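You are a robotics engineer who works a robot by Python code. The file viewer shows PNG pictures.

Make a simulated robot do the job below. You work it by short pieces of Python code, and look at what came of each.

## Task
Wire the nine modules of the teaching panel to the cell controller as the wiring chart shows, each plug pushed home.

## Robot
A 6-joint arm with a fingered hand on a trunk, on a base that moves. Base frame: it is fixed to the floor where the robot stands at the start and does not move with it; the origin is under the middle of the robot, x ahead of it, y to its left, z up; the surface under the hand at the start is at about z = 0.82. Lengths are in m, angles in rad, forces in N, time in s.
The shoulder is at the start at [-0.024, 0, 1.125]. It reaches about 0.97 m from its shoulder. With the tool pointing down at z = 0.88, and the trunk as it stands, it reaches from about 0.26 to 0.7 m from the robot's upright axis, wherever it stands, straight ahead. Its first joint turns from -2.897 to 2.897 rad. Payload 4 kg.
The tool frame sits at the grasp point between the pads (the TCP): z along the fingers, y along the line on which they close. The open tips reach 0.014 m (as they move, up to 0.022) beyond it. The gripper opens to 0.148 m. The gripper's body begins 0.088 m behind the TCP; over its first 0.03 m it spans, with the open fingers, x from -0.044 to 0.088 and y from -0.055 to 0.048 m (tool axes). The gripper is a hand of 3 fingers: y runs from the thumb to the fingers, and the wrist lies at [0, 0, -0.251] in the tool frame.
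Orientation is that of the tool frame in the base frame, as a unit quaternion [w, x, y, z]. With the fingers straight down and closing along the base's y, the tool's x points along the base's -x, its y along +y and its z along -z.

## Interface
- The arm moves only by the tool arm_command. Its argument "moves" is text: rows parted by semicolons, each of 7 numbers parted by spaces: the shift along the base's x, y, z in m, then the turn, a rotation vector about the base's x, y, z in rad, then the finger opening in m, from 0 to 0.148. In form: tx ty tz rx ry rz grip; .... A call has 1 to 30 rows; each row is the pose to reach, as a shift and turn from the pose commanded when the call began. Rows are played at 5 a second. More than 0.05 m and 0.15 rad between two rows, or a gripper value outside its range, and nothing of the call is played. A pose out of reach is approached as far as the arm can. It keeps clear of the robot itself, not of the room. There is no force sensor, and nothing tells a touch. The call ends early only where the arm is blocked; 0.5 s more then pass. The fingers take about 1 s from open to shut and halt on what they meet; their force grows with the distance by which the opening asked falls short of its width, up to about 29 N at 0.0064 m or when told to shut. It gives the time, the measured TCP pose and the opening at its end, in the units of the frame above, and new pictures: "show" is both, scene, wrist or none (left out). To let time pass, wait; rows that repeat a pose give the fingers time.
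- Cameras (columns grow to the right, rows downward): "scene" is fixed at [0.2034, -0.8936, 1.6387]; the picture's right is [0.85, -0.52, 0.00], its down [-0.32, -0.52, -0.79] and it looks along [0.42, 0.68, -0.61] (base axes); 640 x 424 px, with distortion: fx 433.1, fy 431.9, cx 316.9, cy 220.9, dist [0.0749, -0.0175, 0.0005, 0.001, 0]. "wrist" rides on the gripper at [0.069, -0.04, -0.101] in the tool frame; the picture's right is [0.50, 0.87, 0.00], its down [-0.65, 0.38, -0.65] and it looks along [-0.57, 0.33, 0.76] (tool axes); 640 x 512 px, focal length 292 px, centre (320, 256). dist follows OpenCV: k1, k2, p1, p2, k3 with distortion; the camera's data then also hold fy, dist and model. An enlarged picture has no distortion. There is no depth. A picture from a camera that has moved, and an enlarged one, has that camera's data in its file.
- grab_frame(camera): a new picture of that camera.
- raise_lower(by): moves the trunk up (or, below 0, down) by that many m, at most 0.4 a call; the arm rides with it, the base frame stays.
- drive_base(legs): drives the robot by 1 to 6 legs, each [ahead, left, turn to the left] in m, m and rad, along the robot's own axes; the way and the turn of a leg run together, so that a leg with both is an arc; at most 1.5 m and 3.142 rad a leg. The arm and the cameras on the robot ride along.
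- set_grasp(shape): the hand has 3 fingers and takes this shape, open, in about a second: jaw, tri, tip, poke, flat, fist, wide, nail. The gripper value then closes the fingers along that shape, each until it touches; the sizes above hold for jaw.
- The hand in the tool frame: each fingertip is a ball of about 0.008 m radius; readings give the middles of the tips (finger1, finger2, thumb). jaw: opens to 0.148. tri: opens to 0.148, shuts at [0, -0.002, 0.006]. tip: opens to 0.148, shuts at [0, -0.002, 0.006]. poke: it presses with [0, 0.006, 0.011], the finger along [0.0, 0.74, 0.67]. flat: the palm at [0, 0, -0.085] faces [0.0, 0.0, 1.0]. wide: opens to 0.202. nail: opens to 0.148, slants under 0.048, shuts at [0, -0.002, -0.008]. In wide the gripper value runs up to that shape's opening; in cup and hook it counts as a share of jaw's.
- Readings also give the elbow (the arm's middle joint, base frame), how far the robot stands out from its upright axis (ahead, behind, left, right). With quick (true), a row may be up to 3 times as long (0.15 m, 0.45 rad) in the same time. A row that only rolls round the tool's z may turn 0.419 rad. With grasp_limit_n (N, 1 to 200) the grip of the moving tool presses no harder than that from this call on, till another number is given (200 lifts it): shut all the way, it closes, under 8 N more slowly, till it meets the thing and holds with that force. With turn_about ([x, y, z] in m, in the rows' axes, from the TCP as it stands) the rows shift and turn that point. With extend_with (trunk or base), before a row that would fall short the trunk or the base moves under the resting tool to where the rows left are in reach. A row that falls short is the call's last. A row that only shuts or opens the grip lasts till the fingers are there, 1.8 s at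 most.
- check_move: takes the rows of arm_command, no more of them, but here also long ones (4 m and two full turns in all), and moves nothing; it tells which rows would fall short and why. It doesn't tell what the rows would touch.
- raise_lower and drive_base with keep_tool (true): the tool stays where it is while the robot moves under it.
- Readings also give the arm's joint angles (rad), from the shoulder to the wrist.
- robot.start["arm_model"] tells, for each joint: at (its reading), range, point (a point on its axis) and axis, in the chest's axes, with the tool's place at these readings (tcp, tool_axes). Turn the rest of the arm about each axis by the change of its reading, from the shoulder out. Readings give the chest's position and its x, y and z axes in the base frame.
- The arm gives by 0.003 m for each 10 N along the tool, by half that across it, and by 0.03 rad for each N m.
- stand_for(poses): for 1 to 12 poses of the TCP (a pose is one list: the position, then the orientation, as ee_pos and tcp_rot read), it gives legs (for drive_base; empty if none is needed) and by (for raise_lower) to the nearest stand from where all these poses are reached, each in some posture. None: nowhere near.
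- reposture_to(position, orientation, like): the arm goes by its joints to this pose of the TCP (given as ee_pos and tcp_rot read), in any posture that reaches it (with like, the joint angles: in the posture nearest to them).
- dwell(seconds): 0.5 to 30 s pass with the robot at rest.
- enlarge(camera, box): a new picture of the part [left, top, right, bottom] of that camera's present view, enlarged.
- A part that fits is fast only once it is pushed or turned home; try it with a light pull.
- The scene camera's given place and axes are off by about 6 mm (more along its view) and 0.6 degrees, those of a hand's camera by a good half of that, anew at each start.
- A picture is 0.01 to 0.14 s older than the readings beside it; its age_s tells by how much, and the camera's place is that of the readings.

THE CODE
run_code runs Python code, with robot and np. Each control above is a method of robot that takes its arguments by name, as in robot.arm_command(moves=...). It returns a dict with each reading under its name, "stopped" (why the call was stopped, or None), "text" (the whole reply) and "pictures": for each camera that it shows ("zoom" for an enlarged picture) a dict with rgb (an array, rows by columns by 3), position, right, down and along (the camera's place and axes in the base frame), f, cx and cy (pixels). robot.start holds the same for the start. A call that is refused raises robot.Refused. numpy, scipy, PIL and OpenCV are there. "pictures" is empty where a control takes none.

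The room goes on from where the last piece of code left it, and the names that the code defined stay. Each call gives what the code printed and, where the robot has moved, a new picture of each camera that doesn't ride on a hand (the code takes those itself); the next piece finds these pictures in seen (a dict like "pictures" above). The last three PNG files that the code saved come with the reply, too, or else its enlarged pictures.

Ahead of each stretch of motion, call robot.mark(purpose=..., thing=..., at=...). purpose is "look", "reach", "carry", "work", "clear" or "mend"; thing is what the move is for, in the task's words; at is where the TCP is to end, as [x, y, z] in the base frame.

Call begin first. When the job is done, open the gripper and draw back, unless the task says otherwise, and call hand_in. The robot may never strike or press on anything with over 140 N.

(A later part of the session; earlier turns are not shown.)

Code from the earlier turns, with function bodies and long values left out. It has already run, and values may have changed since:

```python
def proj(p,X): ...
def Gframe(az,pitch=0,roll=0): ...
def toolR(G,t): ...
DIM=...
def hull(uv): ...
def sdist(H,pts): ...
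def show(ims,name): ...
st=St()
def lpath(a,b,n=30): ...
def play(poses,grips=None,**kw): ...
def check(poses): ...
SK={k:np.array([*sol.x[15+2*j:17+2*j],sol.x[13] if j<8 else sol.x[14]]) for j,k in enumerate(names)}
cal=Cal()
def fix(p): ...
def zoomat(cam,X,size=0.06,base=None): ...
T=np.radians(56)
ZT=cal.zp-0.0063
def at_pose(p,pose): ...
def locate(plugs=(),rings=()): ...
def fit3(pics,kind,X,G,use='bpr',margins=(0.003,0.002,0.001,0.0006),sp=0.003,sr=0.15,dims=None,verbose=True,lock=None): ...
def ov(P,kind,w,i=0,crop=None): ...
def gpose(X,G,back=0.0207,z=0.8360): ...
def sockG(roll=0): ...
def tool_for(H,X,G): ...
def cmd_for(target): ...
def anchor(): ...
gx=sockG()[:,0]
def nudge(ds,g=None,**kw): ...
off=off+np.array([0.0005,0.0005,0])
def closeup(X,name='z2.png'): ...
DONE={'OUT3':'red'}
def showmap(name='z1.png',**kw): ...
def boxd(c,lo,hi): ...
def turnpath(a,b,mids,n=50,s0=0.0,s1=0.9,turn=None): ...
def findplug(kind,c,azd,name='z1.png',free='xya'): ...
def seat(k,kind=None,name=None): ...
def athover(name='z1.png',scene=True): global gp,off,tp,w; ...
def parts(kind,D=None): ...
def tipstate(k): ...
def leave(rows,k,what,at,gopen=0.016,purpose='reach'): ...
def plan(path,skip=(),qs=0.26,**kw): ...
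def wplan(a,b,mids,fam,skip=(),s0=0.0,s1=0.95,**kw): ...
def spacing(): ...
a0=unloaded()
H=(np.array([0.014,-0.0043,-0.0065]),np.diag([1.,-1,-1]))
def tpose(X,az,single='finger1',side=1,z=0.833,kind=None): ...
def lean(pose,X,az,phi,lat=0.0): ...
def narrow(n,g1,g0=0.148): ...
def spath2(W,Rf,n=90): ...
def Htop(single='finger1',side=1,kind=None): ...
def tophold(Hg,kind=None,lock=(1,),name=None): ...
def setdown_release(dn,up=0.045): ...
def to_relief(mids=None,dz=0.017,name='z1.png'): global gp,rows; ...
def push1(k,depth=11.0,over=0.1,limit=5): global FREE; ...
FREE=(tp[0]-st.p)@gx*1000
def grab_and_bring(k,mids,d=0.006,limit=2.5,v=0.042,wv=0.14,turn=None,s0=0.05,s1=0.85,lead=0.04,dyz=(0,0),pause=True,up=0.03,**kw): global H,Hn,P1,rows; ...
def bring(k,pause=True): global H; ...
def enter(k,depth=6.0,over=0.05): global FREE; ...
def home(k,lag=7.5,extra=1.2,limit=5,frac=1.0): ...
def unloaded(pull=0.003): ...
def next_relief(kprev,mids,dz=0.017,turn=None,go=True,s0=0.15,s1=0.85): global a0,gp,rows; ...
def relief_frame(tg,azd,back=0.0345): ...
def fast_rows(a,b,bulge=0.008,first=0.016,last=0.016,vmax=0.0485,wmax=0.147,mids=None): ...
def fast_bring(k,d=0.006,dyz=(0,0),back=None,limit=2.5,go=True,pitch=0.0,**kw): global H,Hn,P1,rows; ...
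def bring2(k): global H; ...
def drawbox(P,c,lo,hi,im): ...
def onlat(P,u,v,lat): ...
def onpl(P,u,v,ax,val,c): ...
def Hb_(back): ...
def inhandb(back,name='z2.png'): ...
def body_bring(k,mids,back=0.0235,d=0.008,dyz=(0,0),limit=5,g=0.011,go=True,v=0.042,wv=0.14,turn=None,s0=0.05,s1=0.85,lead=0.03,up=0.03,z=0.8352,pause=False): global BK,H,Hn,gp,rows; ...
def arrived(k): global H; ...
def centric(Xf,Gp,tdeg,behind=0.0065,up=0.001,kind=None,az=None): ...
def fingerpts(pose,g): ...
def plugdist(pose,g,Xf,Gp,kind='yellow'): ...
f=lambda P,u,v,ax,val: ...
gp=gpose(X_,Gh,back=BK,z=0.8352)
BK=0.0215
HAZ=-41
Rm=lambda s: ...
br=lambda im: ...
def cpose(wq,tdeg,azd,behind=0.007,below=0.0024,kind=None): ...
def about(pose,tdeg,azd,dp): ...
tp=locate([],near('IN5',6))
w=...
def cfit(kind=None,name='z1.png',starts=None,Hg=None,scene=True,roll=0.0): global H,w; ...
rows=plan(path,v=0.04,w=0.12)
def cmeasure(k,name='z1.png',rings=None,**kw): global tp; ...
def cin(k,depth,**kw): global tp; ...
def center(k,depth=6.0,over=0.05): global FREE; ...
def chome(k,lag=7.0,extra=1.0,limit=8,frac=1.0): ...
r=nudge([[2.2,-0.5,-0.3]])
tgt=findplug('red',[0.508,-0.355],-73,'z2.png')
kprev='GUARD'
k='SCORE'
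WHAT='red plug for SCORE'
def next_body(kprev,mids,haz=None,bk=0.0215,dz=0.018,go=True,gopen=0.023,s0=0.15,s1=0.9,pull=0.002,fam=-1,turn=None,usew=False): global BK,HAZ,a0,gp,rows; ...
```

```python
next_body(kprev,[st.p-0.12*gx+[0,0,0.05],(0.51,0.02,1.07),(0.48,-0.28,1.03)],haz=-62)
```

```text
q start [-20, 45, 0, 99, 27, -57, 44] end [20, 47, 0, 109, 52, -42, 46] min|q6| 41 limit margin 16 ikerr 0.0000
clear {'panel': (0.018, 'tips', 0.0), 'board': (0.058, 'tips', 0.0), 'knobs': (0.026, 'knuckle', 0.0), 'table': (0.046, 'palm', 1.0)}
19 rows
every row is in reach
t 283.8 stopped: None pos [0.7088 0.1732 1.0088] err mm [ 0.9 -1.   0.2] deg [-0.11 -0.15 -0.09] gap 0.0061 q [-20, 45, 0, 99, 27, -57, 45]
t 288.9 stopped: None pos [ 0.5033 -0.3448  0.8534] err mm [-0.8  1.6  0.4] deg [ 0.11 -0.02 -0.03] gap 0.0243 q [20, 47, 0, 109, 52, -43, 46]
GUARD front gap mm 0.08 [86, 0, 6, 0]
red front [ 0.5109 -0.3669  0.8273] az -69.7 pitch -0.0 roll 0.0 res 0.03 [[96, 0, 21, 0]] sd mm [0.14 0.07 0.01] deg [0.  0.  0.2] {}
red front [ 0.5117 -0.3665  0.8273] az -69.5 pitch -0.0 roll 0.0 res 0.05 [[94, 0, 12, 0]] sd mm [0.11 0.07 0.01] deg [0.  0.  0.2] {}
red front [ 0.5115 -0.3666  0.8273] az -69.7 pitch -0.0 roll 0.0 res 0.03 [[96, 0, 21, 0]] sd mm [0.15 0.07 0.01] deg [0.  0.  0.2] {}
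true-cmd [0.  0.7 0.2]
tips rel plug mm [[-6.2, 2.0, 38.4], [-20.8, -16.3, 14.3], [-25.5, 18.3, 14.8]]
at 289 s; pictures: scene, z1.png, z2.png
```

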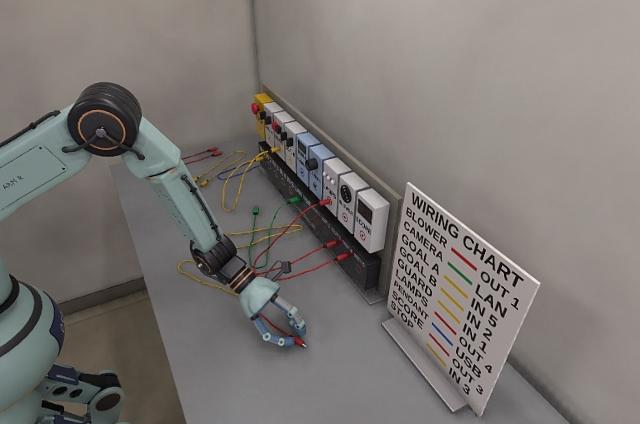

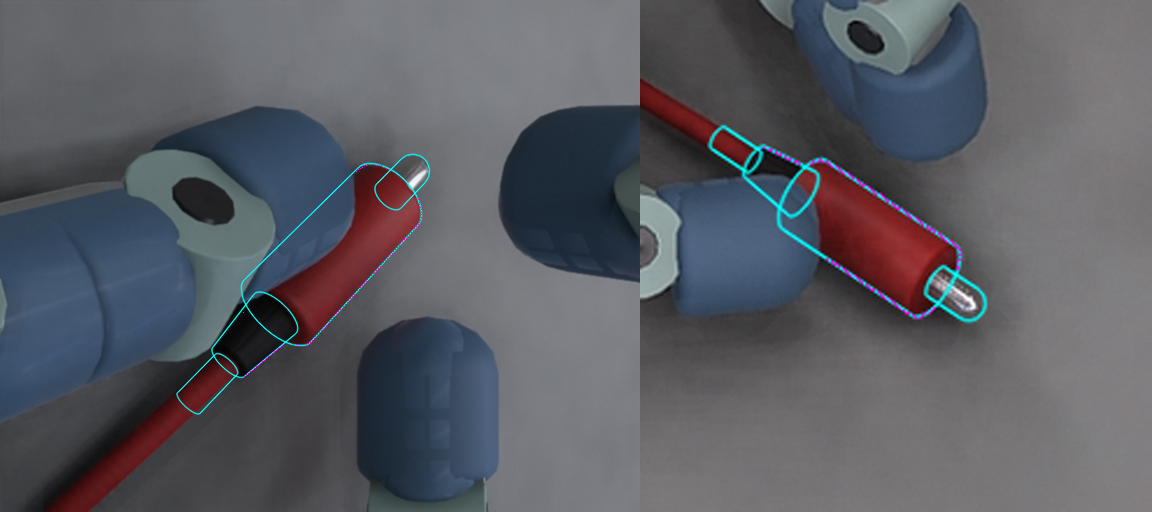

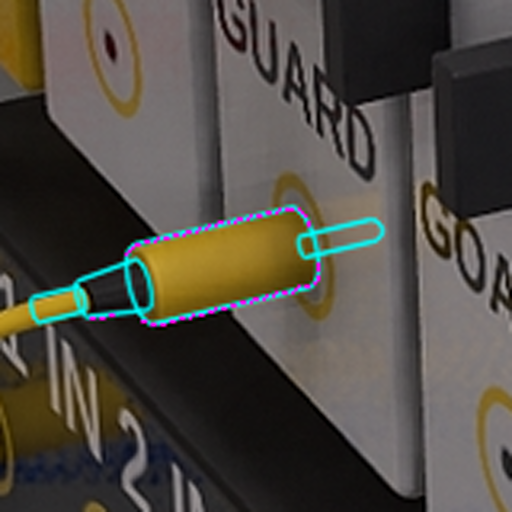

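```python
OP=SK['PENDANT'].copy();OP[2]=ZT
PF=lambda a,l,z=0:OP+sockG()@np.array([a,l,z])*0.001
def rest_on(edge,azd,h,mids,over=0.003,go=True,tg=63,side=0.0,v=0.04,wv=0.14,s0=0.05,s1=0.8,turn=None,up=0.03,gp_=0.011,zp=0.835,below=0.003,limit=5,lead=0.03):
    """pinch the plug's body, lay it on a raised surface (h high, rear edge at 'edge'), let go, slide back to the relief"""
    global rows,wn,gp
    kind=tgt['kind'];L=DIM[kind]['L'];rad=DIM[kind].get('r') or DIM[kind]['h']/2
    cpt=w['X']-(BK-0.0009)*Gframe(w['a'])[:,0];Gh=Gframe(np.radians(HAZ));p0=cpt-0.0009*Gh[:,0]+off;p0[2]=zp;R0=toolR(Gh,T)
    G1=Gframe(np.radians(azd));sh=np.array(edge)-over*G1[:,0];p1=sh+(L-BK)*G1[:,0];p1[2]=zp+h;R1=toolR(G1,T)
    a=(p0+[0,0,0.006],R0);b=(p1-0.006*G1[:,0]+side*G1[:,1]+[0,0,0.004],R1)
    path=turnpath(a,b,[a[0]+[0,0,up]]+[np.array(m) for m in mids]+[b[0]-lead*G1[:,0]+side*G1[:,1]+[0,0,0.006]],s0=s0,s1=s1,turn=turn,n=60)
    rows=[a]+plan(path,v=v,w=wv)+[(p1,R1)]
    Xf=sh+L*G1[:,0];Xf[2]=ZT+h+rad;wn=dict(X=Xf,G=G1);e_=cpose(wn,tg,azd,below=below,behind=0.0075)
    a_=(p1+[0,0,0.0012],R1);L_=lpath(a_,e_,101);d_=e_[0]-a_[0]
    rel_=[a_,(a_[0]+d_*[0.3,0.3,0]+[0,0,0.0015],L_[25][1]),(a_[0]+d_*[0.95,0.95,0]+[0,0,0.0005],L_[75][1]),e_,e_]
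    c_=check([(p0,R0)]+rows+rel_).split('\n')[0];print(c_,p0,p1)
    if not go or 'every row' not in c_: return
    g0=st.g;robot.mark(purpose='reach',thing=WHAT,at=[float(x) for x in p0])
    play([(p0+[0,0,z_],R0) for z_ in(min(0.009,st.p[2]-zp-0.002),0.003,0,0,0,0)],[g0,g0,g0-0.003]+[gp_]*3,grasp_limit_n=limit);print(st.r['fingertips'],'spacing %.1f'%spacing())
    if not(23<spacing()<33): print('PINCH DOUBTFUL');return
    robot.mark(purpose='carry',thing=WHAT+': rest it with its tail free to regrip',at=[float(x) for x in p1])
    play(rows+[(p1,R1)],[gp_]*(len(rows)+1));print(st.r['fingertips'],'spacing %.1f'%spacing())
    if not(23<spacing()<33): print('LOST?');return
    robot.mark(purpose='reach',thing=WHAT,at=[float(x) for x in e_[0]])
    ge=gp_-0.011;r=play(rel_,[0.026+ge,0.030+ge,0.028+ge/2,0.023,0.0195]);print(r['fingertips']);return True
def see_rest(rings,name='z1.png',guess=None,**kw):
    global tp,w
    tp=locate([],rings);kind=tgt['kind'];best=None;g_=guess or wn
    Pw=at_pose(zoomat('wrist',g_['X']-0.012*g_['G'][:,0],0.075),tp);Ps=fix(zoomat('scene',g_['X']));pics=[Pw,Ps];out=[];L=DIM[kind]['L']
    for pt_,yw in kw.get('starts',[(0,0),(9,0),(9,10),(9,-10),(18,0)]):
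        G_=g_['G']@Gframe(np.radians(yw),np.radians(pt_));X_=g_['X']-(L-0.003)*g_['G'][:,0]+(L-0.003)*G_[:,0]
        try: f_=fit3(pics,kind,X_,G_,use='bpr',margins=(0.006,0.004,0.003,0.002,0.001,0.0006),sp=0.005,sr=0.25,verbose=False)
        except Exception: continue
        good=0
        for p_,e in zip(pics,f_['E']):
            sc=p_['f']/((f_['X']-p_['position'])@p_['along'])
            for q_,ee in zip(parts(kind),e):
                if len(ee): good+=np.sum(np.exp(-(sdist(hull(proj(p_,f_['X']+q_@f_['G'].T)),ee)/sc/0.00015)**2/2))
        out.append((good,f_))
    out.sort(key=lambda o:-o[0]);w=out[0][1]
    print('scores',[round(o[0]) for o in out],'front',w['X'],'az %.1f pitch %.1f roll %.1f'%tuple(np.degrees([w['a'],w['p'],np.arctan2(w['G'][2,1],w['G'][2,2])])),'shoulder in panel frame',np.round((w['X']-L*w['G'][:,0]-OP)@sockG()*1000,1))
    print('tips rel plug mm',[np.round(w['G'].T@(tp[0]+tp[1]@np.array(t_)-w['X'])*1000,1).tolist() for t_ in st.r['fingertips']])
    show([br(ov(Pw,kind,w,0)),ov(Ps,kind,w,1,90)],name)
rest_on(PF(0.5,-359.5),2,0.010,[(0.54,-0.37,0.885),(0.62,-0.36,0.87)],side=-0.003,go=False)
print([np.round(p_,3).tolist() for p_,_ in rows])
```

```text
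q start [20, 49, 0, 109, 50, -43, 48] end [33, 65, 0, 65, -76, -32, 116] min|q6| 32 limit margin 36 ikerr 0.0000
clear {'panel': (-0.01, 'tips', 1.0), 'board': (0.018, 'tips', 1.0), 'chart': (0.015, 'knuckle', 1.0), 'plugs': (0.037, 'cam', 1.0), 'table': (0.034, 'palm', 0.0)}
12 rows
every row is in reach [ 0.5039 -0.3472  0.835 ] [ 0.7152 -0.3429  0.845 ]
[[0.504, -0.347, 0.841], [0.507, -0.349, 0.853], [0.517, -0.352, 0.863], [0.531, -0.355, 0.868], [0.546, -0.357, 0.871], [0.564, -0.358, 0.872], [0.582, -0.359, 0.871], [0.601, -0.358, 0.869], [0.621, -0.357, 0.867], [0.643, -0.355, 0.863], [0.671, -0.352, 0.857], [0.699, -0.348, 0.851], [0.709, -0.346, 0.849], [0.715, -0.343, 0.845]]
at 289 s; pictures: scene
```

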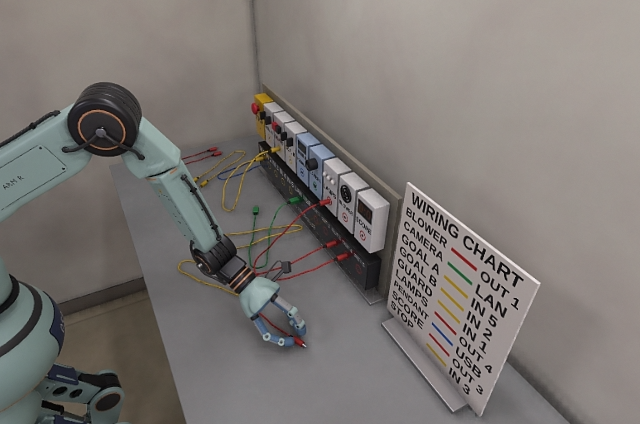

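```python
def ctrlclear(poses,g=0.012,rad=0.0095):
    m=[9,9,9]
    for ps_ in poses:
        for i,F in enumerate(fingerpts(ps_,g)):
            for q_ in F: m[i]=min(m[i],boxd(sockG().T@(q_-OP),[0,-0.3465,0.031],[0.04,0.3465,0.125])-rad)
    return np.round(np.array(m)*1000,1)
print(ctrlclear(rows),ctrlclear([rows[-1]],0.026))
if ctrlclear(rows).min()>0:
    if rest_on(PF(0.5,-359.5),2,0.010,[(0.54,-0.37,0.885),(0.62,-0.36,0.87)],side=-0.003): see_rest(['OUT5','OUT4','OUT3','SCORE','BLOWER'])
```

```text
[ 1.7 20.   3.4] [ 1.3 26.8  9.5]
q start [20, 49, 0, 109, 50, -43, 48] end [33, 65, 0, 65, -76, -32, 116] min|q6| 32 limit margin 36 ikerr 0.0000
clear {'panel': (-0.01, 'tips', 1.0), 'board': (0.018, 'tips', 1.0), 'chart': (0.015, 'knuckle', 1.0), 'plugs': (0.037, 'cam', 1.0), 'table': (0.034, 'palm', 0.0)}
12 rows
every row is in reach [ 0.5039 -0.3472  0.835 ] [ 0.7152 -0.3429  0.845 ]
t 290.6 stopped: None pos [ 0.5053 -0.3463  0.8371] err mm [1.4 0.9 2.1] deg [ 0.04 -0.34  0.19] gap 0.0194 q [20, 49, 0, 108, 50, -44, 48]
[[0.0093, 0.0047, 0.0034], [-0.0124, 0.008, 0.0037], [-0.0002, -0.0141, 0.0039]] spacing 25.2
t 293.8 stopped: None pos [ 0.7135 -0.343   0.847 ] err mm [-1.7 -0.1  2. ] deg [-0.07 -0.38 -0.03] gap 0.0141 q [33, 65, 0, 64, -76, -32, 117]
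[[0.0082, 0.0035, 0.0037], [-0.0121, 0.0074, 0.0047], [0.0006, -0.013, 0.0049]] spacing 24.0
t 295.6 stopped: None pos [ 0.6993 -0.3419  0.8433] err mm [0.1 1.6 0.8] deg [-0.04 -0.15 -0.01] gap 0.0192 q [34, 66, 0, 70, -60, -40, 100]
[[0.0137, 0.0086, 0.0047], [-0.0139, 0.0085, 0.005], [-0.0006, -0.0167, 0.0068]]
true [ 0.6996 -0.343   0.8431] true-cmd mm [0.31 0.47 0.69] [-0.   -0.12  0.01] 1
scores [115, 102, 102, 100, 95] front [ 0.7276 -0.348   0.8385] az -10.0 pitch 6.2 roll 2.6 shoulder in panel frame [ -11.  -360.5   14.6]
tips rel plug mm [[-15.2, 2.7, 18.6], [-25.0, -13.8, -1.3], [-30.0, 14.2, -3.8]]
at 296 s; pictures: scene, z1.png
```

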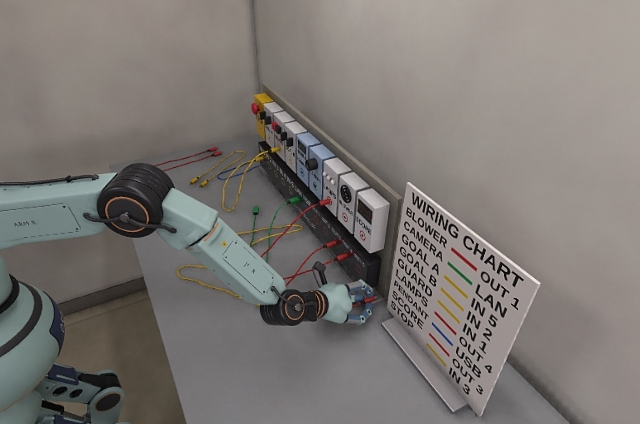

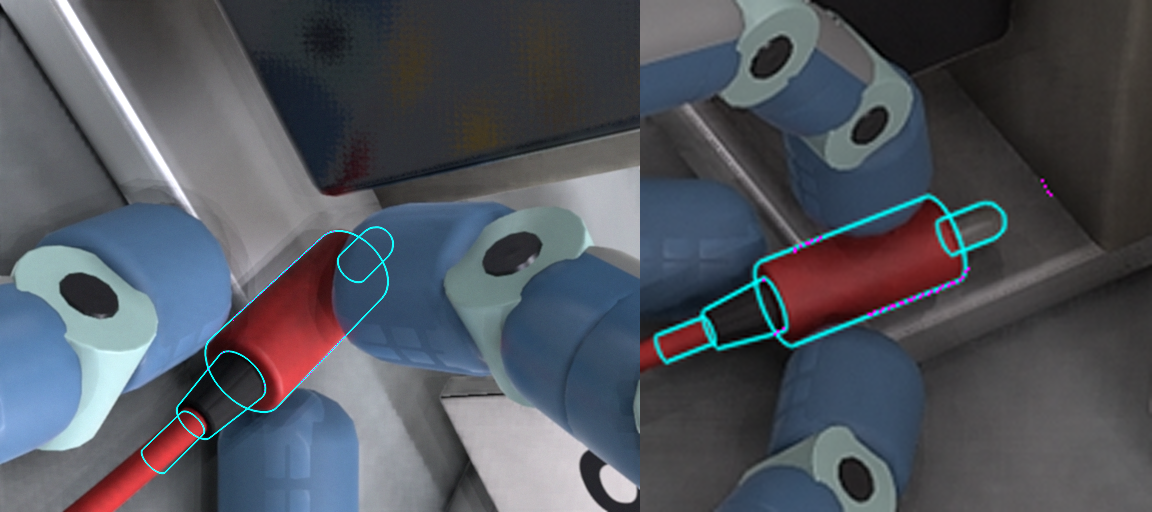

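```python
wr=dict(w);anchor();eA=cmd_for(cpose(wr,60,-7,behind=0.008,below=0.001));a_=(st.p.copy(),st.R.copy());fw=Gframe(np.radians(-7))[:,0];print(eA[0]-a_[0])
eC=(eA[0]+0.010*fw+[0,0,0.0005],eA[1]);L_=lpath(a_,eA,101)
rows=[(a_[0]+[0,0,0.001],a_[1]),(L_[30][0]+[0,0,0.001],L_[30][1]),eA,eA,eA,(eA[0]+0.005*fw,eA[1]),eC]
print(ctrlclear(rows,0.016))
robot.mark(purpose='mend',thing=WHAT,at=[float(x) for x in eC[0]])
r=play(rows,[0.025,0.025,0.0215,0.016,0.012,0.012,0.012],grasp_limit_n=200);print(r['fingertips'])
see_rest(['OUT5','OUT4','OUT3','SCORE','BLOWER'],guess=dict(X=wr['X']+0.007*fw,G=Gframe(np.radians(-8))))
```

```text
[-0.0087  0.0014 -0.0012]
[ 3.5 25.2 12.3]
t 298.4 stopped: None pos [ 0.6992 -0.3427  0.8435] err mm [-1.2  0.6  1.8] deg [-0.21 -0.29 -0.16] gap 0.0122 q [31, 63, 0, 74, -47, -32, 93]
[[0.0062, 0.004, 0.0031], [-0.0067, 0.006, 0.0032], [0.0002, -0.0098, 0.0042]]
true [ 0.6996 -0.3438  0.8442] true-cmd mm [-0.83 -0.53  2.47] [-0.25 -0.32 -0.13] 1
scores [118, 117, 116, 116, 115] front [ 0.7379 -0.3495  0.8369] az -7.4 pitch 0.7 roll 0.8 shoulder in panel frame [  -0.9 -362.4   15.7]
tips rel plug mm [[-32.1, 0.5, 12.6], [-37.2, -7.8, 3.9], [-37.4, 9.3, 1.4]]
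at 298 s; pictures: scene, z1.png
```

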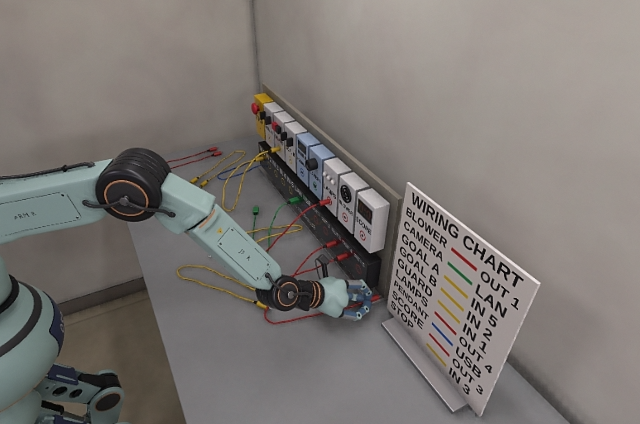

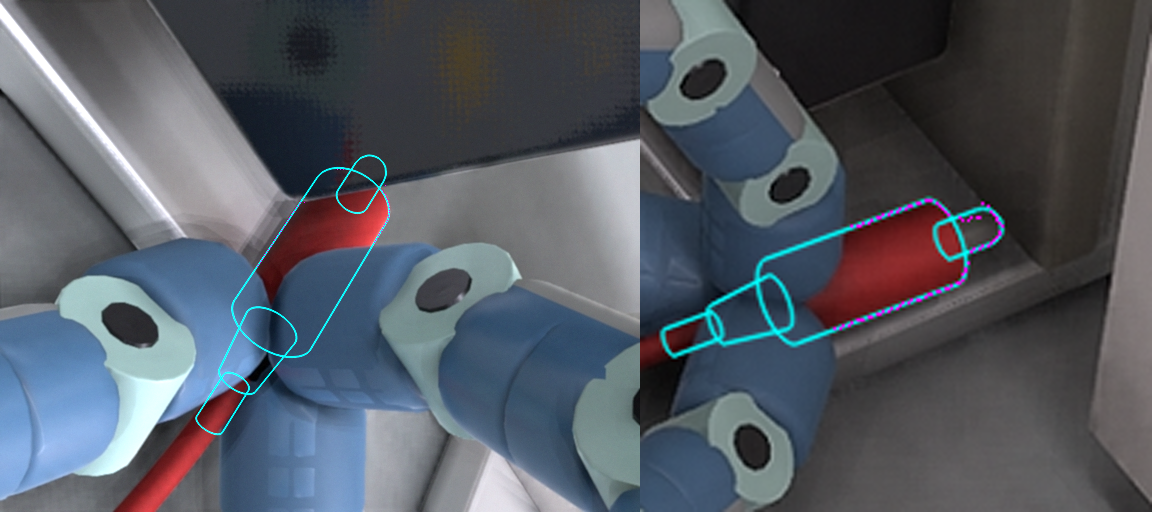

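```python
wr=dict(w);R_=toolR(Gframe(np.radians(-7)),np.radians(60));e_=cpose(wr,60,-7,behind=0.0075,below=0.0038);e_=(e_[0]-np.array([0.0003,0.0003,0.0006]),e_[1]);a_=(st.p.copy(),st.R.copy());print(e_[0]-a_[0])
robot.mark(purpose='mend',thing=WHAT,at=[float(x) for x in e_[0]])
r=play([a_,a_,((a_[0]+e_[0])/2,e_[1]),e_,e_],[0.022,0.022,0.022,0.019,0.019],grasp_limit_n=5);print(r['fingertips'])
see_rest(['OUT5','OUT4','OUT3','SCORE','BLOWER'],guess=dict(X=wr['X'],G=Gframe(np.radians(-7.5))))
```

```text
[ 0.0004 -0.0017 -0.0014]
t 300.3 stopped: None pos [ 0.7    -0.3459  0.8411] err mm [-0.8 -0.9  0.8] deg [-0.05  0.03  0.  ] gap 0.0183 q [31, 63, 0, 74, -47, -31, 94]
[[0.0134, 0.0081, 0.005], [-0.0138, 0.0076, 0.006], [-0.0002, -0.0159, 0.0048]]
true [ 0.7006 -0.3452  0.8415] true-cmd mm [-0.16 -0.18  1.15] [-0.08  0.03 -0.08] 1
scores [164, 163, 163, 163, 163] front [ 0.7401 -0.3541  0.8368] az -17.3 pitch 0.4 roll 0.8 shoulder in panel frame [   2.4 -362.    15.8]
tips rel plug mm [[-28.2, -1.2, 15.9], [-36.9, -16.5, -4.9], [-42.7, 10.1, -4.7]]
at 300 s; pictures: scene, z1.png
```

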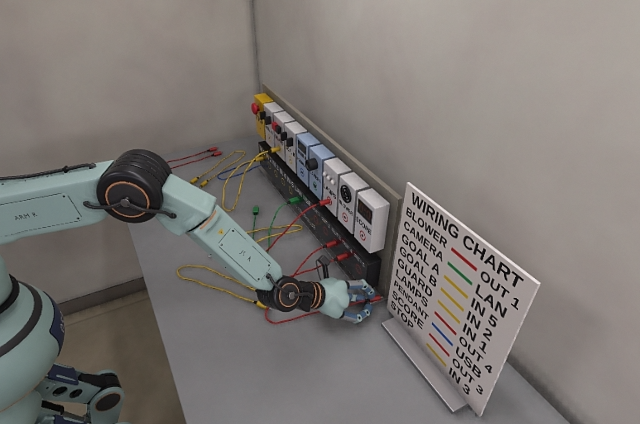

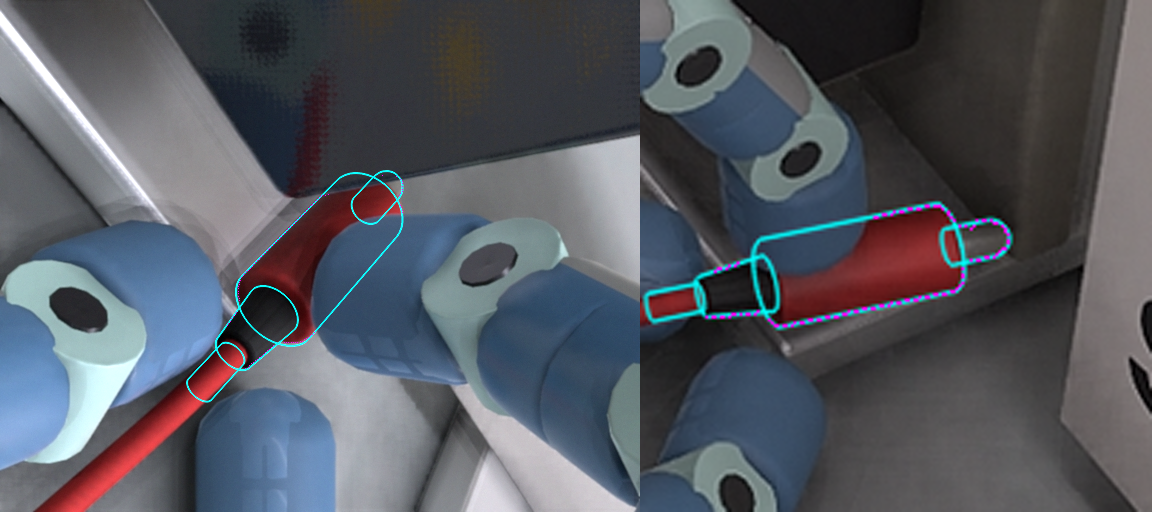

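```python
Gp=Gframe(w['a']);e_=(st.p+0.0028*Gp[:,1]+0.0014*Gp[:,0]+[0,0,0.0003],st.R.copy());print(ctrlclear([e_],0.018))
r=play([e_]*4,[0.0158,0.004,0.004,0.004],grasp_limit_n=5);print(r['fingertips'],'spacing %.1f'%spacing())
robot.mark(purpose='carry',thing=WHAT,at=[float(x) for x in SK[k]-0.045*gx])
r=play([about(e_,62,-7,-0.004*gx+[0,0,0.003]),about(e_,69,-7,-0.02*gx+[0,0,0.012]),about(e_,76,-6,-0.04*gx+[0,0,0.03])]);print(r['fingertips'],'spacing %.1f'%spacing())
tp=locate([],['OUT5','OUT4','OUT3','SCORE','BLOWER']);cfit(starts=[(0,0),(8,0),(15,0),(8,8),(8,-8)]);closeup(w['X']-0.02*w['G'][:,0])
```

```text
[ 4.3 27.  13.2]
t 301.5 stopped: None pos [ 0.7013 -0.3428  0.8416] err mm [-1.7 -0.   1. ] deg [ 0.05 -0.1   0.1 ] gap 0.0151 q [31, 63, 0, 74, -47, -31, 94]
[[0.0092, 0.0044, 0.0036], [-0.0079, 0.0049, 0.004], [-0.0007, -0.0122, 0.0031]] spacing 18.6
t 302.6 stopped: None pos [ 0.6642 -0.3397  0.8706] err mm [1.7 0.1 1.4] deg [-0.08 -0.08 -0.18] gap 0.0119 q [34, 62, 0, 86, -34, -56, 78]
[[0.0071, 0.004, 0.0028], [-0.0079, 0.0049, 0.004], [-0.0003, -0.0115, 0.0056]] spacing 18.1
true [ 0.6632 -0.3407  0.8707] true-cmd mm [ 0.72 -0.83  1.53] [-0.05 -0.12 -0.21] 1
scores [115, 115, 114, 113, 112] in hand: pitch up 20.5 yaw -3.7 world az -9.7 pitch 6.7 [[81, 14, 0, 0], [85, 29, 0, 0]] sd [0.13 0.08 0.09]
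tips rel plug mm [[-37.1, -0.1, 11.6], [-39.9, -8.9, -0.3], [-40.1, 9.0, -2.9]]
at 303 s; pictures: scene, z1.png, z2.png
```

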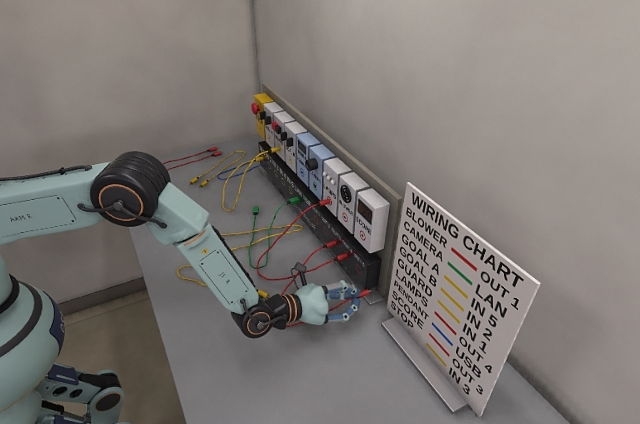

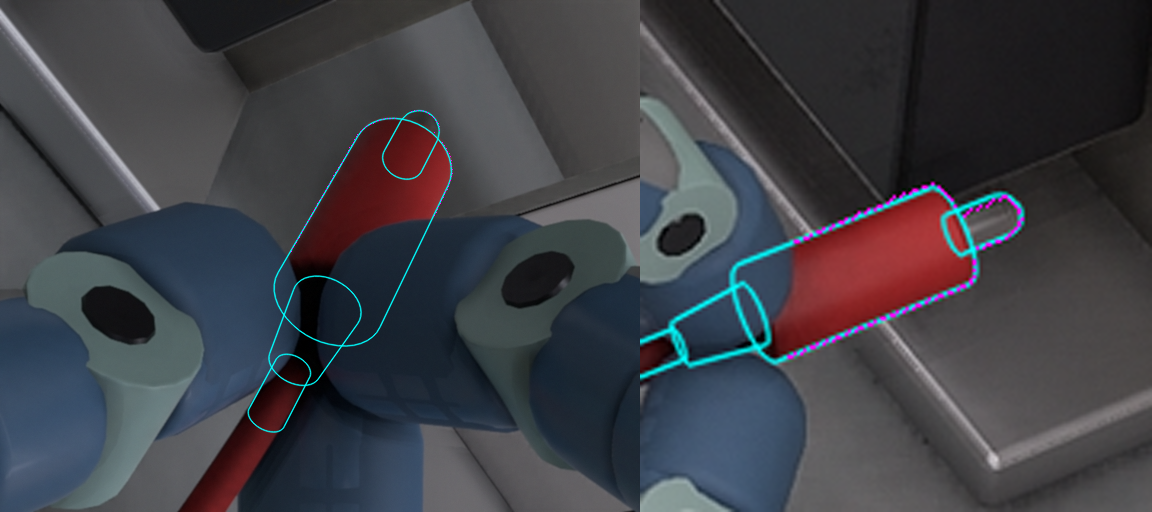

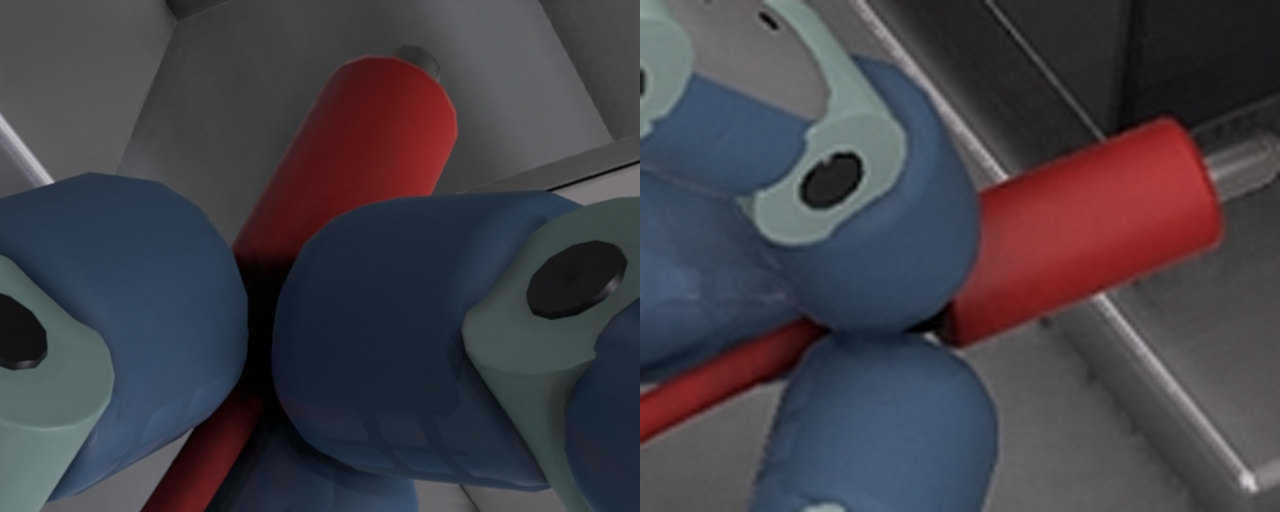

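```python
def to_socket(k,mids,d=0.007,dpitch=0.0,v=0.042,wv=0.13,s0=0.0,s1=0.85,lead=0.03,go=True,turn=None,first=None,**kw):
    global rows
    kind=tgt['kind'];anchor();G_=Gframe(cal.az,np.radians(dpitch));Xt=SK[k]-d*gx-DIM[kind]['pl']*G_[:,0]
    e_=cmd_for(tool_for(H,Xt,G_));a_=(st.p.copy(),st.R.copy())
    path=turnpath(a_,e_,[np.array(m) for m in mids]+[e_[0]-lead*gx],s0=s0,s1=s1,turn=turn,n=60)
    rows=plan(path,v=v,w=wv);c_=check(rows).split('\n')[0]
    tipd=[-(p_+R_@(H[0]+DIM[kind]['pl']*H[1][:,0])-SK[k])@gx*1000 for p_,R_ in rows];print(c_,'pin to face',np.round(tipd,0))
    if not go or 'every row' not in c_ or min(tipd)<2.5: return
    robot.mark(purpose='carry',thing=WHAT,at=[float(x) for x in e_[0]])
    r=play(rows);print(r['fingertips'],'spacing %.1f'%spacing());e=cmeasure(k,**kw);closeup(SK[k]-0.015*gx);return e
to_socket(k,[st.p-0.03*gx+[0,0,0.03]],dpitch=2,lead=0.022)
```

```text
q start [34, 62, 0, 86, -34, -56, 78] end [33, 41, 0, 99, -45, -46, 87] min|q6| 46 limit margin 47 ikerr 0.0000
clear {'panel': (0.026, 'tips', 0.0), 'chart': (0.044, 'tips', 0.0), 'table': (0.027, 'palm', 0.0)}
6 rows
every row is in reach pin to face [ 6. 17. 21. 21. 15.  8.]
t 304.4 stopped: None pos [ 0.6551 -0.2906  1.0075] err mm [0.  0.5 0.2] deg [ 0.2   0.05 -0.03] gap 0.0108 q [33, 41, 0, 99, -45, -46, 87]
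[[0.0071, 0.004, 0.0028], [-0.0085, 0.0052, 0.0046], [-0.0003, -0.0115, 0.0056]] spacing 18.6
true [ 0.6544 -0.2906  1.0075] true-cmd mm [-0.71  0.54  0.28] [ 0.11  0.06 -0.07] 5
scores [109, 109, 108, 108, 3, -90] in hand: pitch up 24.7 yaw -2.2 world az -2.6 pitch 5.9 [[90, 17, 0, 0], [82, 26, 0, 0]] sd [0.1  0.05 0.06]
tips rel plug mm [[-36.4, -0.8, 11.5], [-39.8, -9.3, -1.2], [-40.1, 9.3, -2.2]]
TIP rel socket mm [-8.71  2.6   1.92] front gap 17.96 roll,pitch(down+),yaw [-3.1 -5.9  1.5] [-49.8   1.4  -2.3]
at 305 s; pictures: scene, z1.png, z2.png
```

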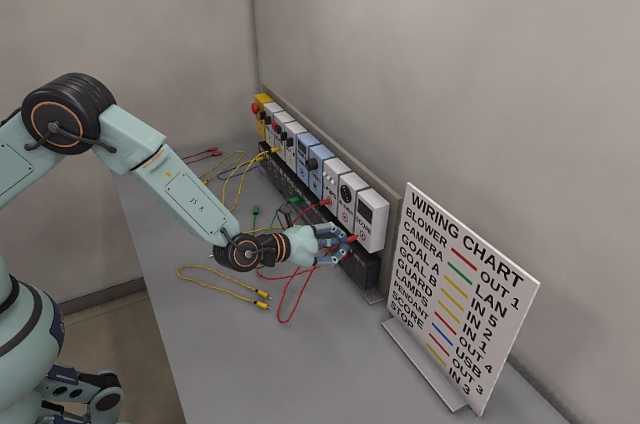

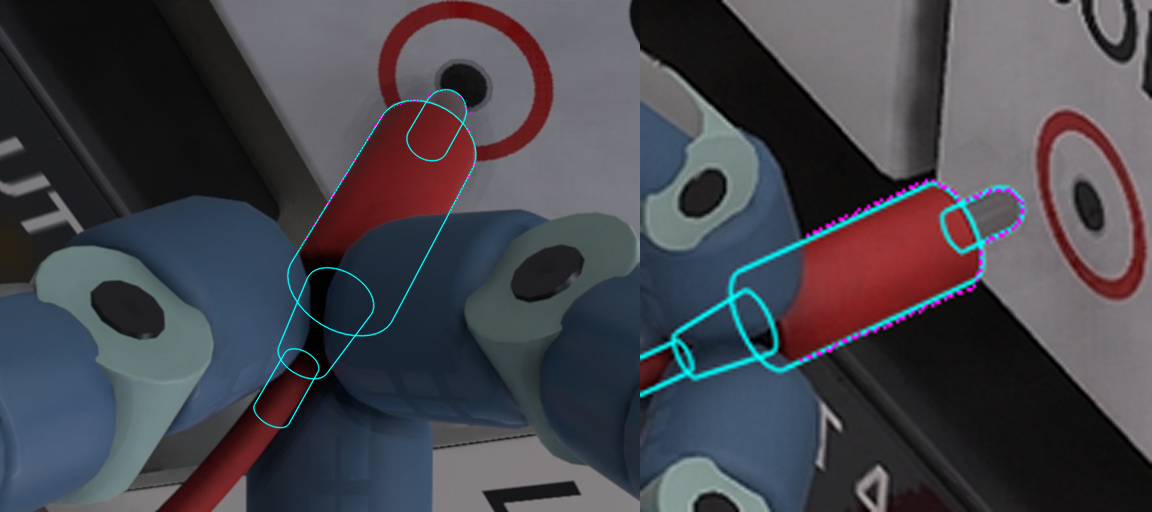

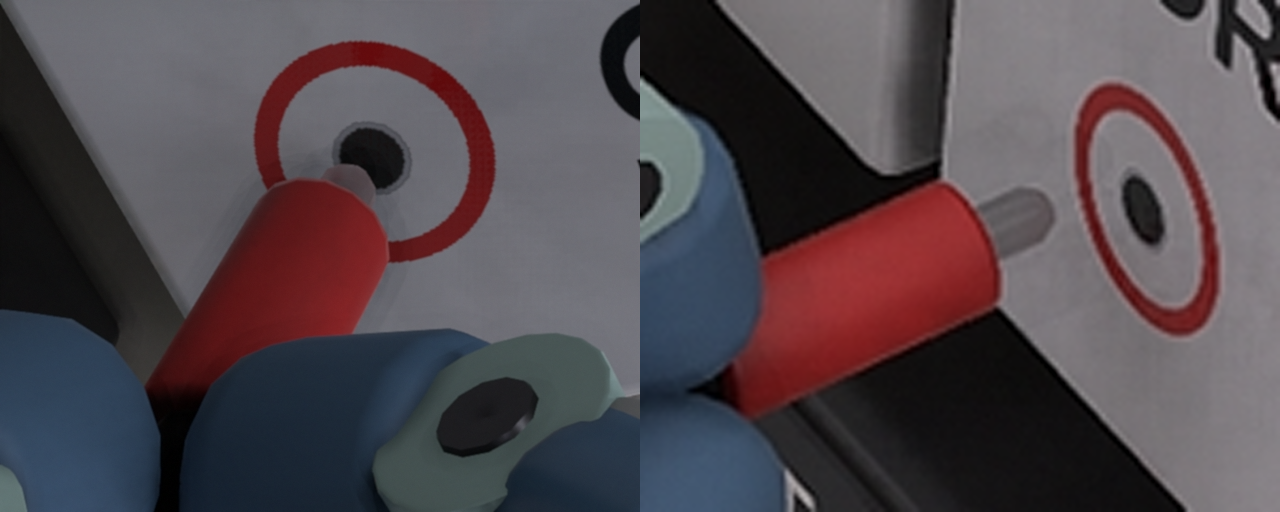

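```python
center(k,depth=7.0)
```

```text
t 305.8 stopped: None pos [ 0.6687 -0.2962  1.007 ] err mm [-1.9 -1.6  0.5] deg [ 0.2   0.05 -0.03] gap 0.0109 q [32, 42, 0, 95, -46, -45, 89]
[[0.0056, 0.0026, 0.0021], [-0.0085, 0.0052, 0.0046], [-0.0003, -0.0115, 0.0056]]
true [ 0.6678 -0.2952  1.0074] true-cmd mm [-2.79 -0.58  0.81] [ 0.13  0.09 -0.09] 5
true [ 0.6678 -0.2952  1.0074] true-cmd mm [-2.78 -0.58  0.81] [ 0.13  0.09 -0.09] 5
red front [ 0.7087 -0.2956  1.005 ] az -0.0 pitch 6.2 roll -0.2 res 0.05 [[80, 0, 0, 0], [75, 0, 0, 0]] sd mm [0.17 0.09 0.1 ] deg [0.  0.5 0.4] {}
tips rel plug mm [[-35.9, 1.0, 11.4], [-38.4, -8.6, 0.7], [-37.8, 9.9, -1.3]]
TIP rel socket mm [3.21 0.27 0.33] front gap 6.01 roll,pitch(down+),yaw [-0.  -6.2  4.2]
lag 2.0 (array([3.2078, 0.2712, 0.3274]), array([-37.7416,  -2.766 ,  -4.1012]))
at 306 s; pictures: scene, z1.png, z2.png
```

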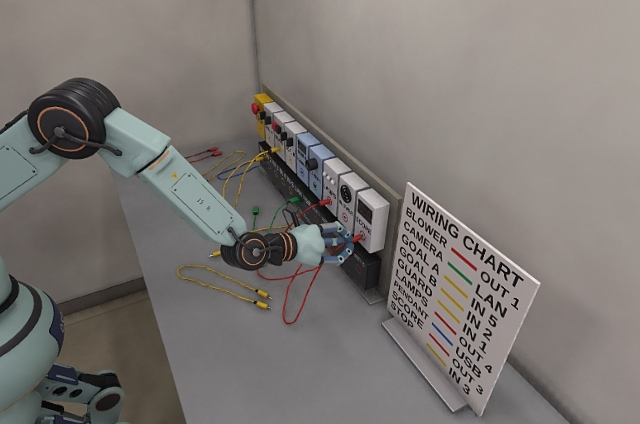

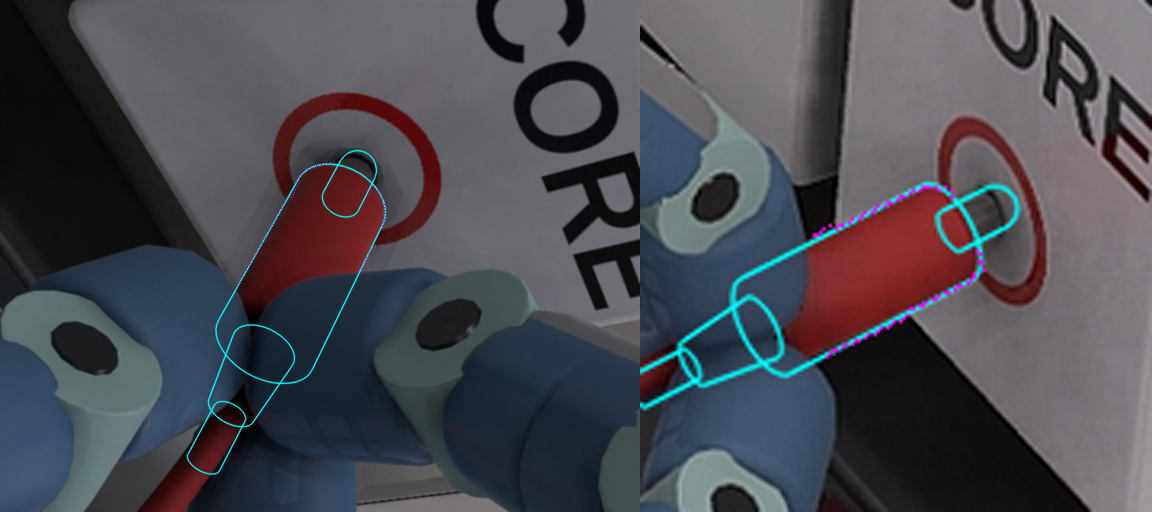

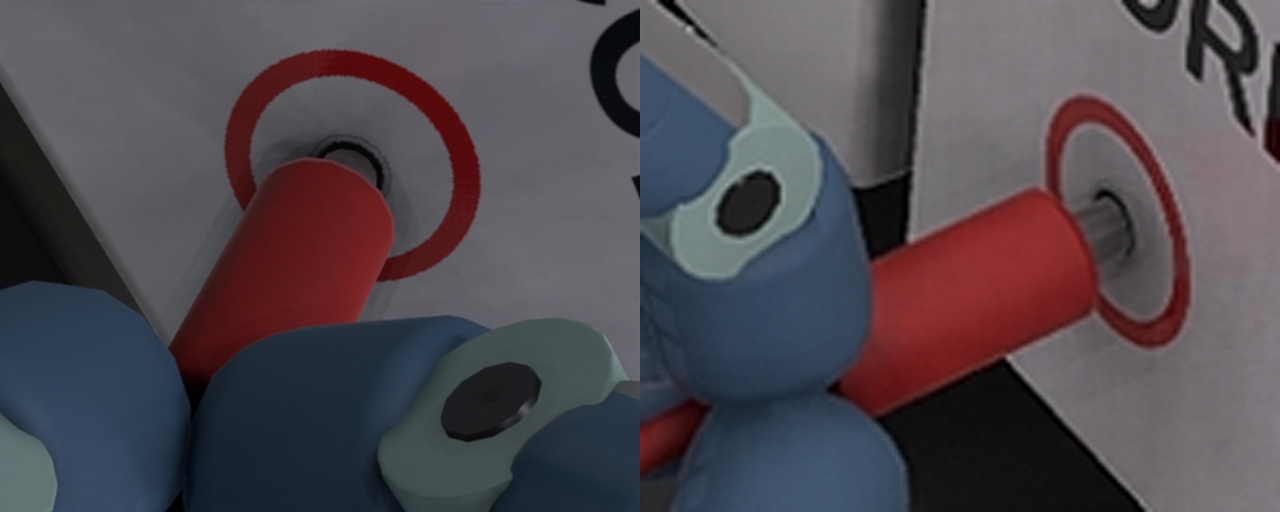

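```python
r=nudge([[1.5,1.7,2.4],[4.5,2.8,4.0],[9.5,3.2,4.0],[14.5,3.7,3.8]],grasp_limit_n=5);print(r['fingertips'])
cin(k,9.3);closeup(SK[k]-0.01*gx);print('lag %.1f'%(FREE-(tp[0]-st.p)@sockG()[:,0]*1000),tipstate(k))
```

```text
t 307.0 stopped: None pos [ 0.6776 -0.2931  1.0125] err mm [-7.7 -1.1  2.2] deg [ 0.17  0.16 -0.23] gap 0.0099 q [32, 42, 0, 93, -47, -43, 90]
[[0.0033, 0.0015, -0.0006], [-0.0085, 0.0038, 0.0045], [-0.0003, -0.0115, 0.0056]]
true [ 0.6779 -0.2932  1.0125] true-cmd mm [-7.47 -1.16  2.2 ] [ 0.13  0.21 -0.21] 5
true [ 0.6779 -0.2932  1.0125] true-cmd mm [-7.46 -1.16  2.2 ] [ 0.13  0.21 -0.21] 5
red front [ 0.7151 -0.2956  1.0056] az -4.3 pitch 0.9 roll 0.0 res 0.05 [[65, 0, 0, 0], [65, 0, 0, 0]] sd mm [0.12 0.09 0.1 ] deg [0.  0.7 0.7] {}
tips rel plug mm [[-36.6, 0.1, 11.1], [-34.4, -7.9, 1.1], [-34.6, 9.4, -0.3]]
TIP rel socket mm [9.64 0.02 0.06] front gap -0.34 roll,pitch(down+),yaw [ 0.  -0.9 -0.1]
lag 6.6 (array([9.6384, 0.0202, 0.055 ]), array([-31.657 ,   0.0776,  -0.5591]))
at 307 s; pictures: scene, z1.png, z2.png
```

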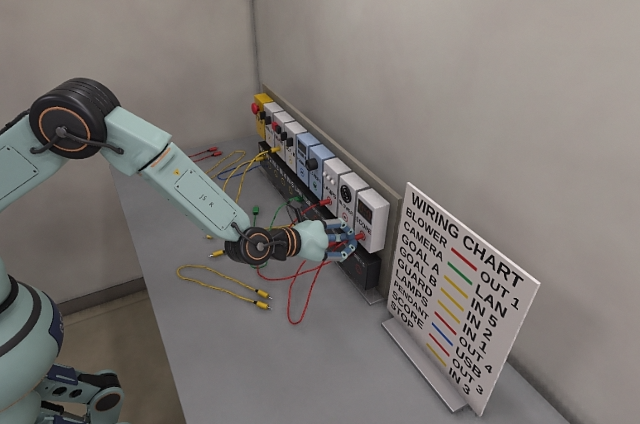

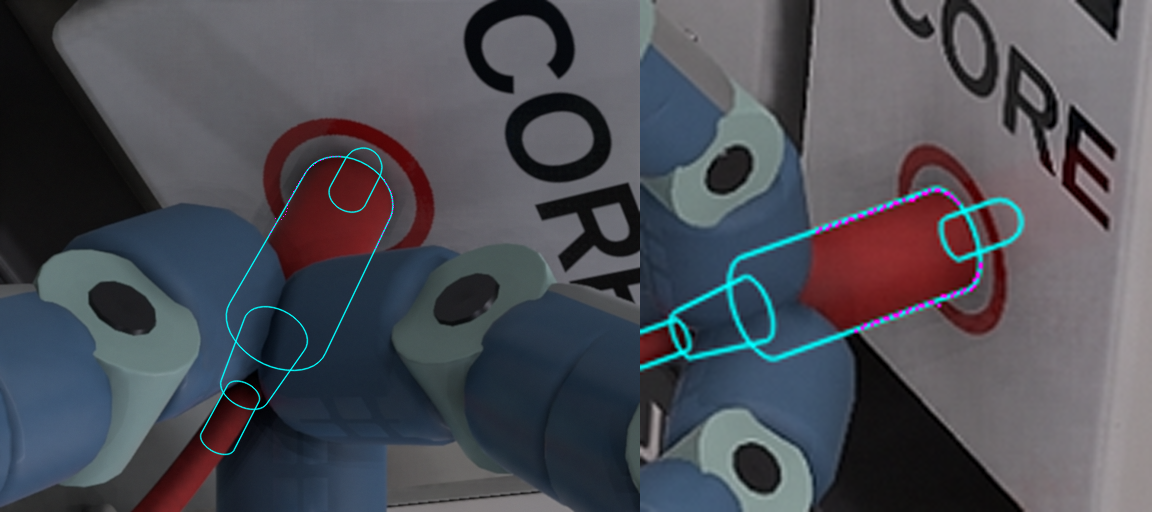

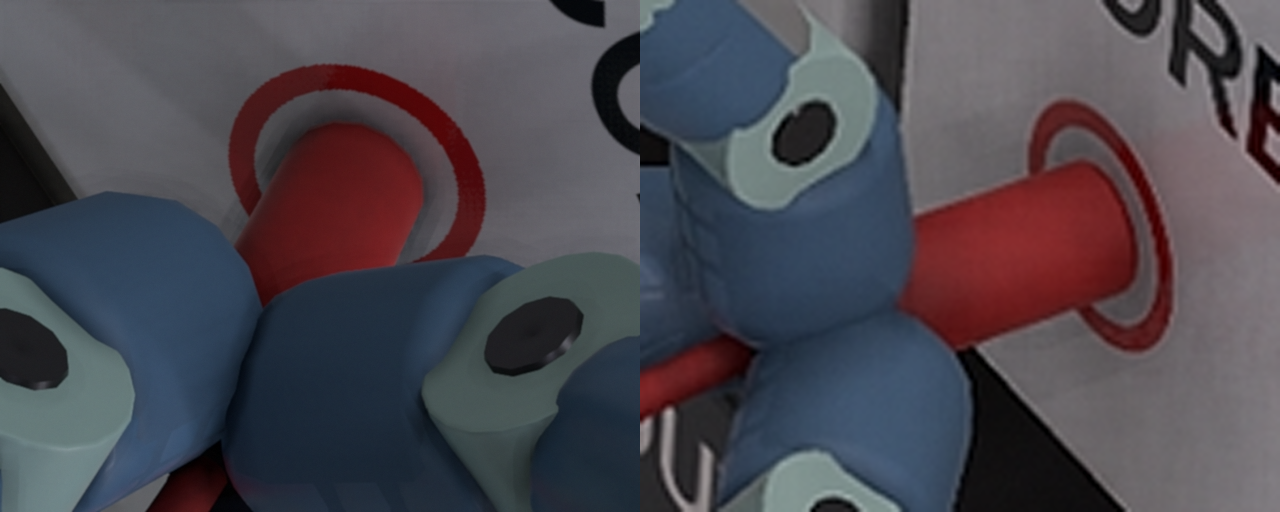

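```python
DONE['SCORE']='red';kprev='SCORE';tp_s,FREE_s=tp,FREE
im,g=showmap('z3.png',x0=0.27,x1=0.92,y0=-0.45,y1=0.68)
tgt=findplug('yellow',[0.503,-0.183],-63,'z1.png');tB=findplug('yellow',[0.465,-0.202],-63,'z2.png')
tG=findplug('green',[0.638,0.146],66,'z2.png')
```

```text
yellow front [ 0.51   -0.1978  0.8273] az -64.1 pitch -0.0 roll -0.0 res 0.07 [[103, 0, 20, 0]] sd mm [0.11 0.09 0.01] deg [0.  0.  0.2] {}
yellow front [ 0.4705 -0.2016  0.8273] az -54.7 pitch -0.0 roll 0.0 res 0.02 [[41, 0, 0, 0]] sd mm [0.4  0.14 0.01] deg [0.  0.  0.5] {}
green front [0.6491 0.1569 0.8274] az 59.7 pitch 0.0 roll 0.0 res 0.11 [[73, 0, 4, 0]] sd mm [0.23 0.12 0.01] deg [0.  0.  0.4] {}
at 307 s; pictures: z3.png, z1.png, z2.png
```

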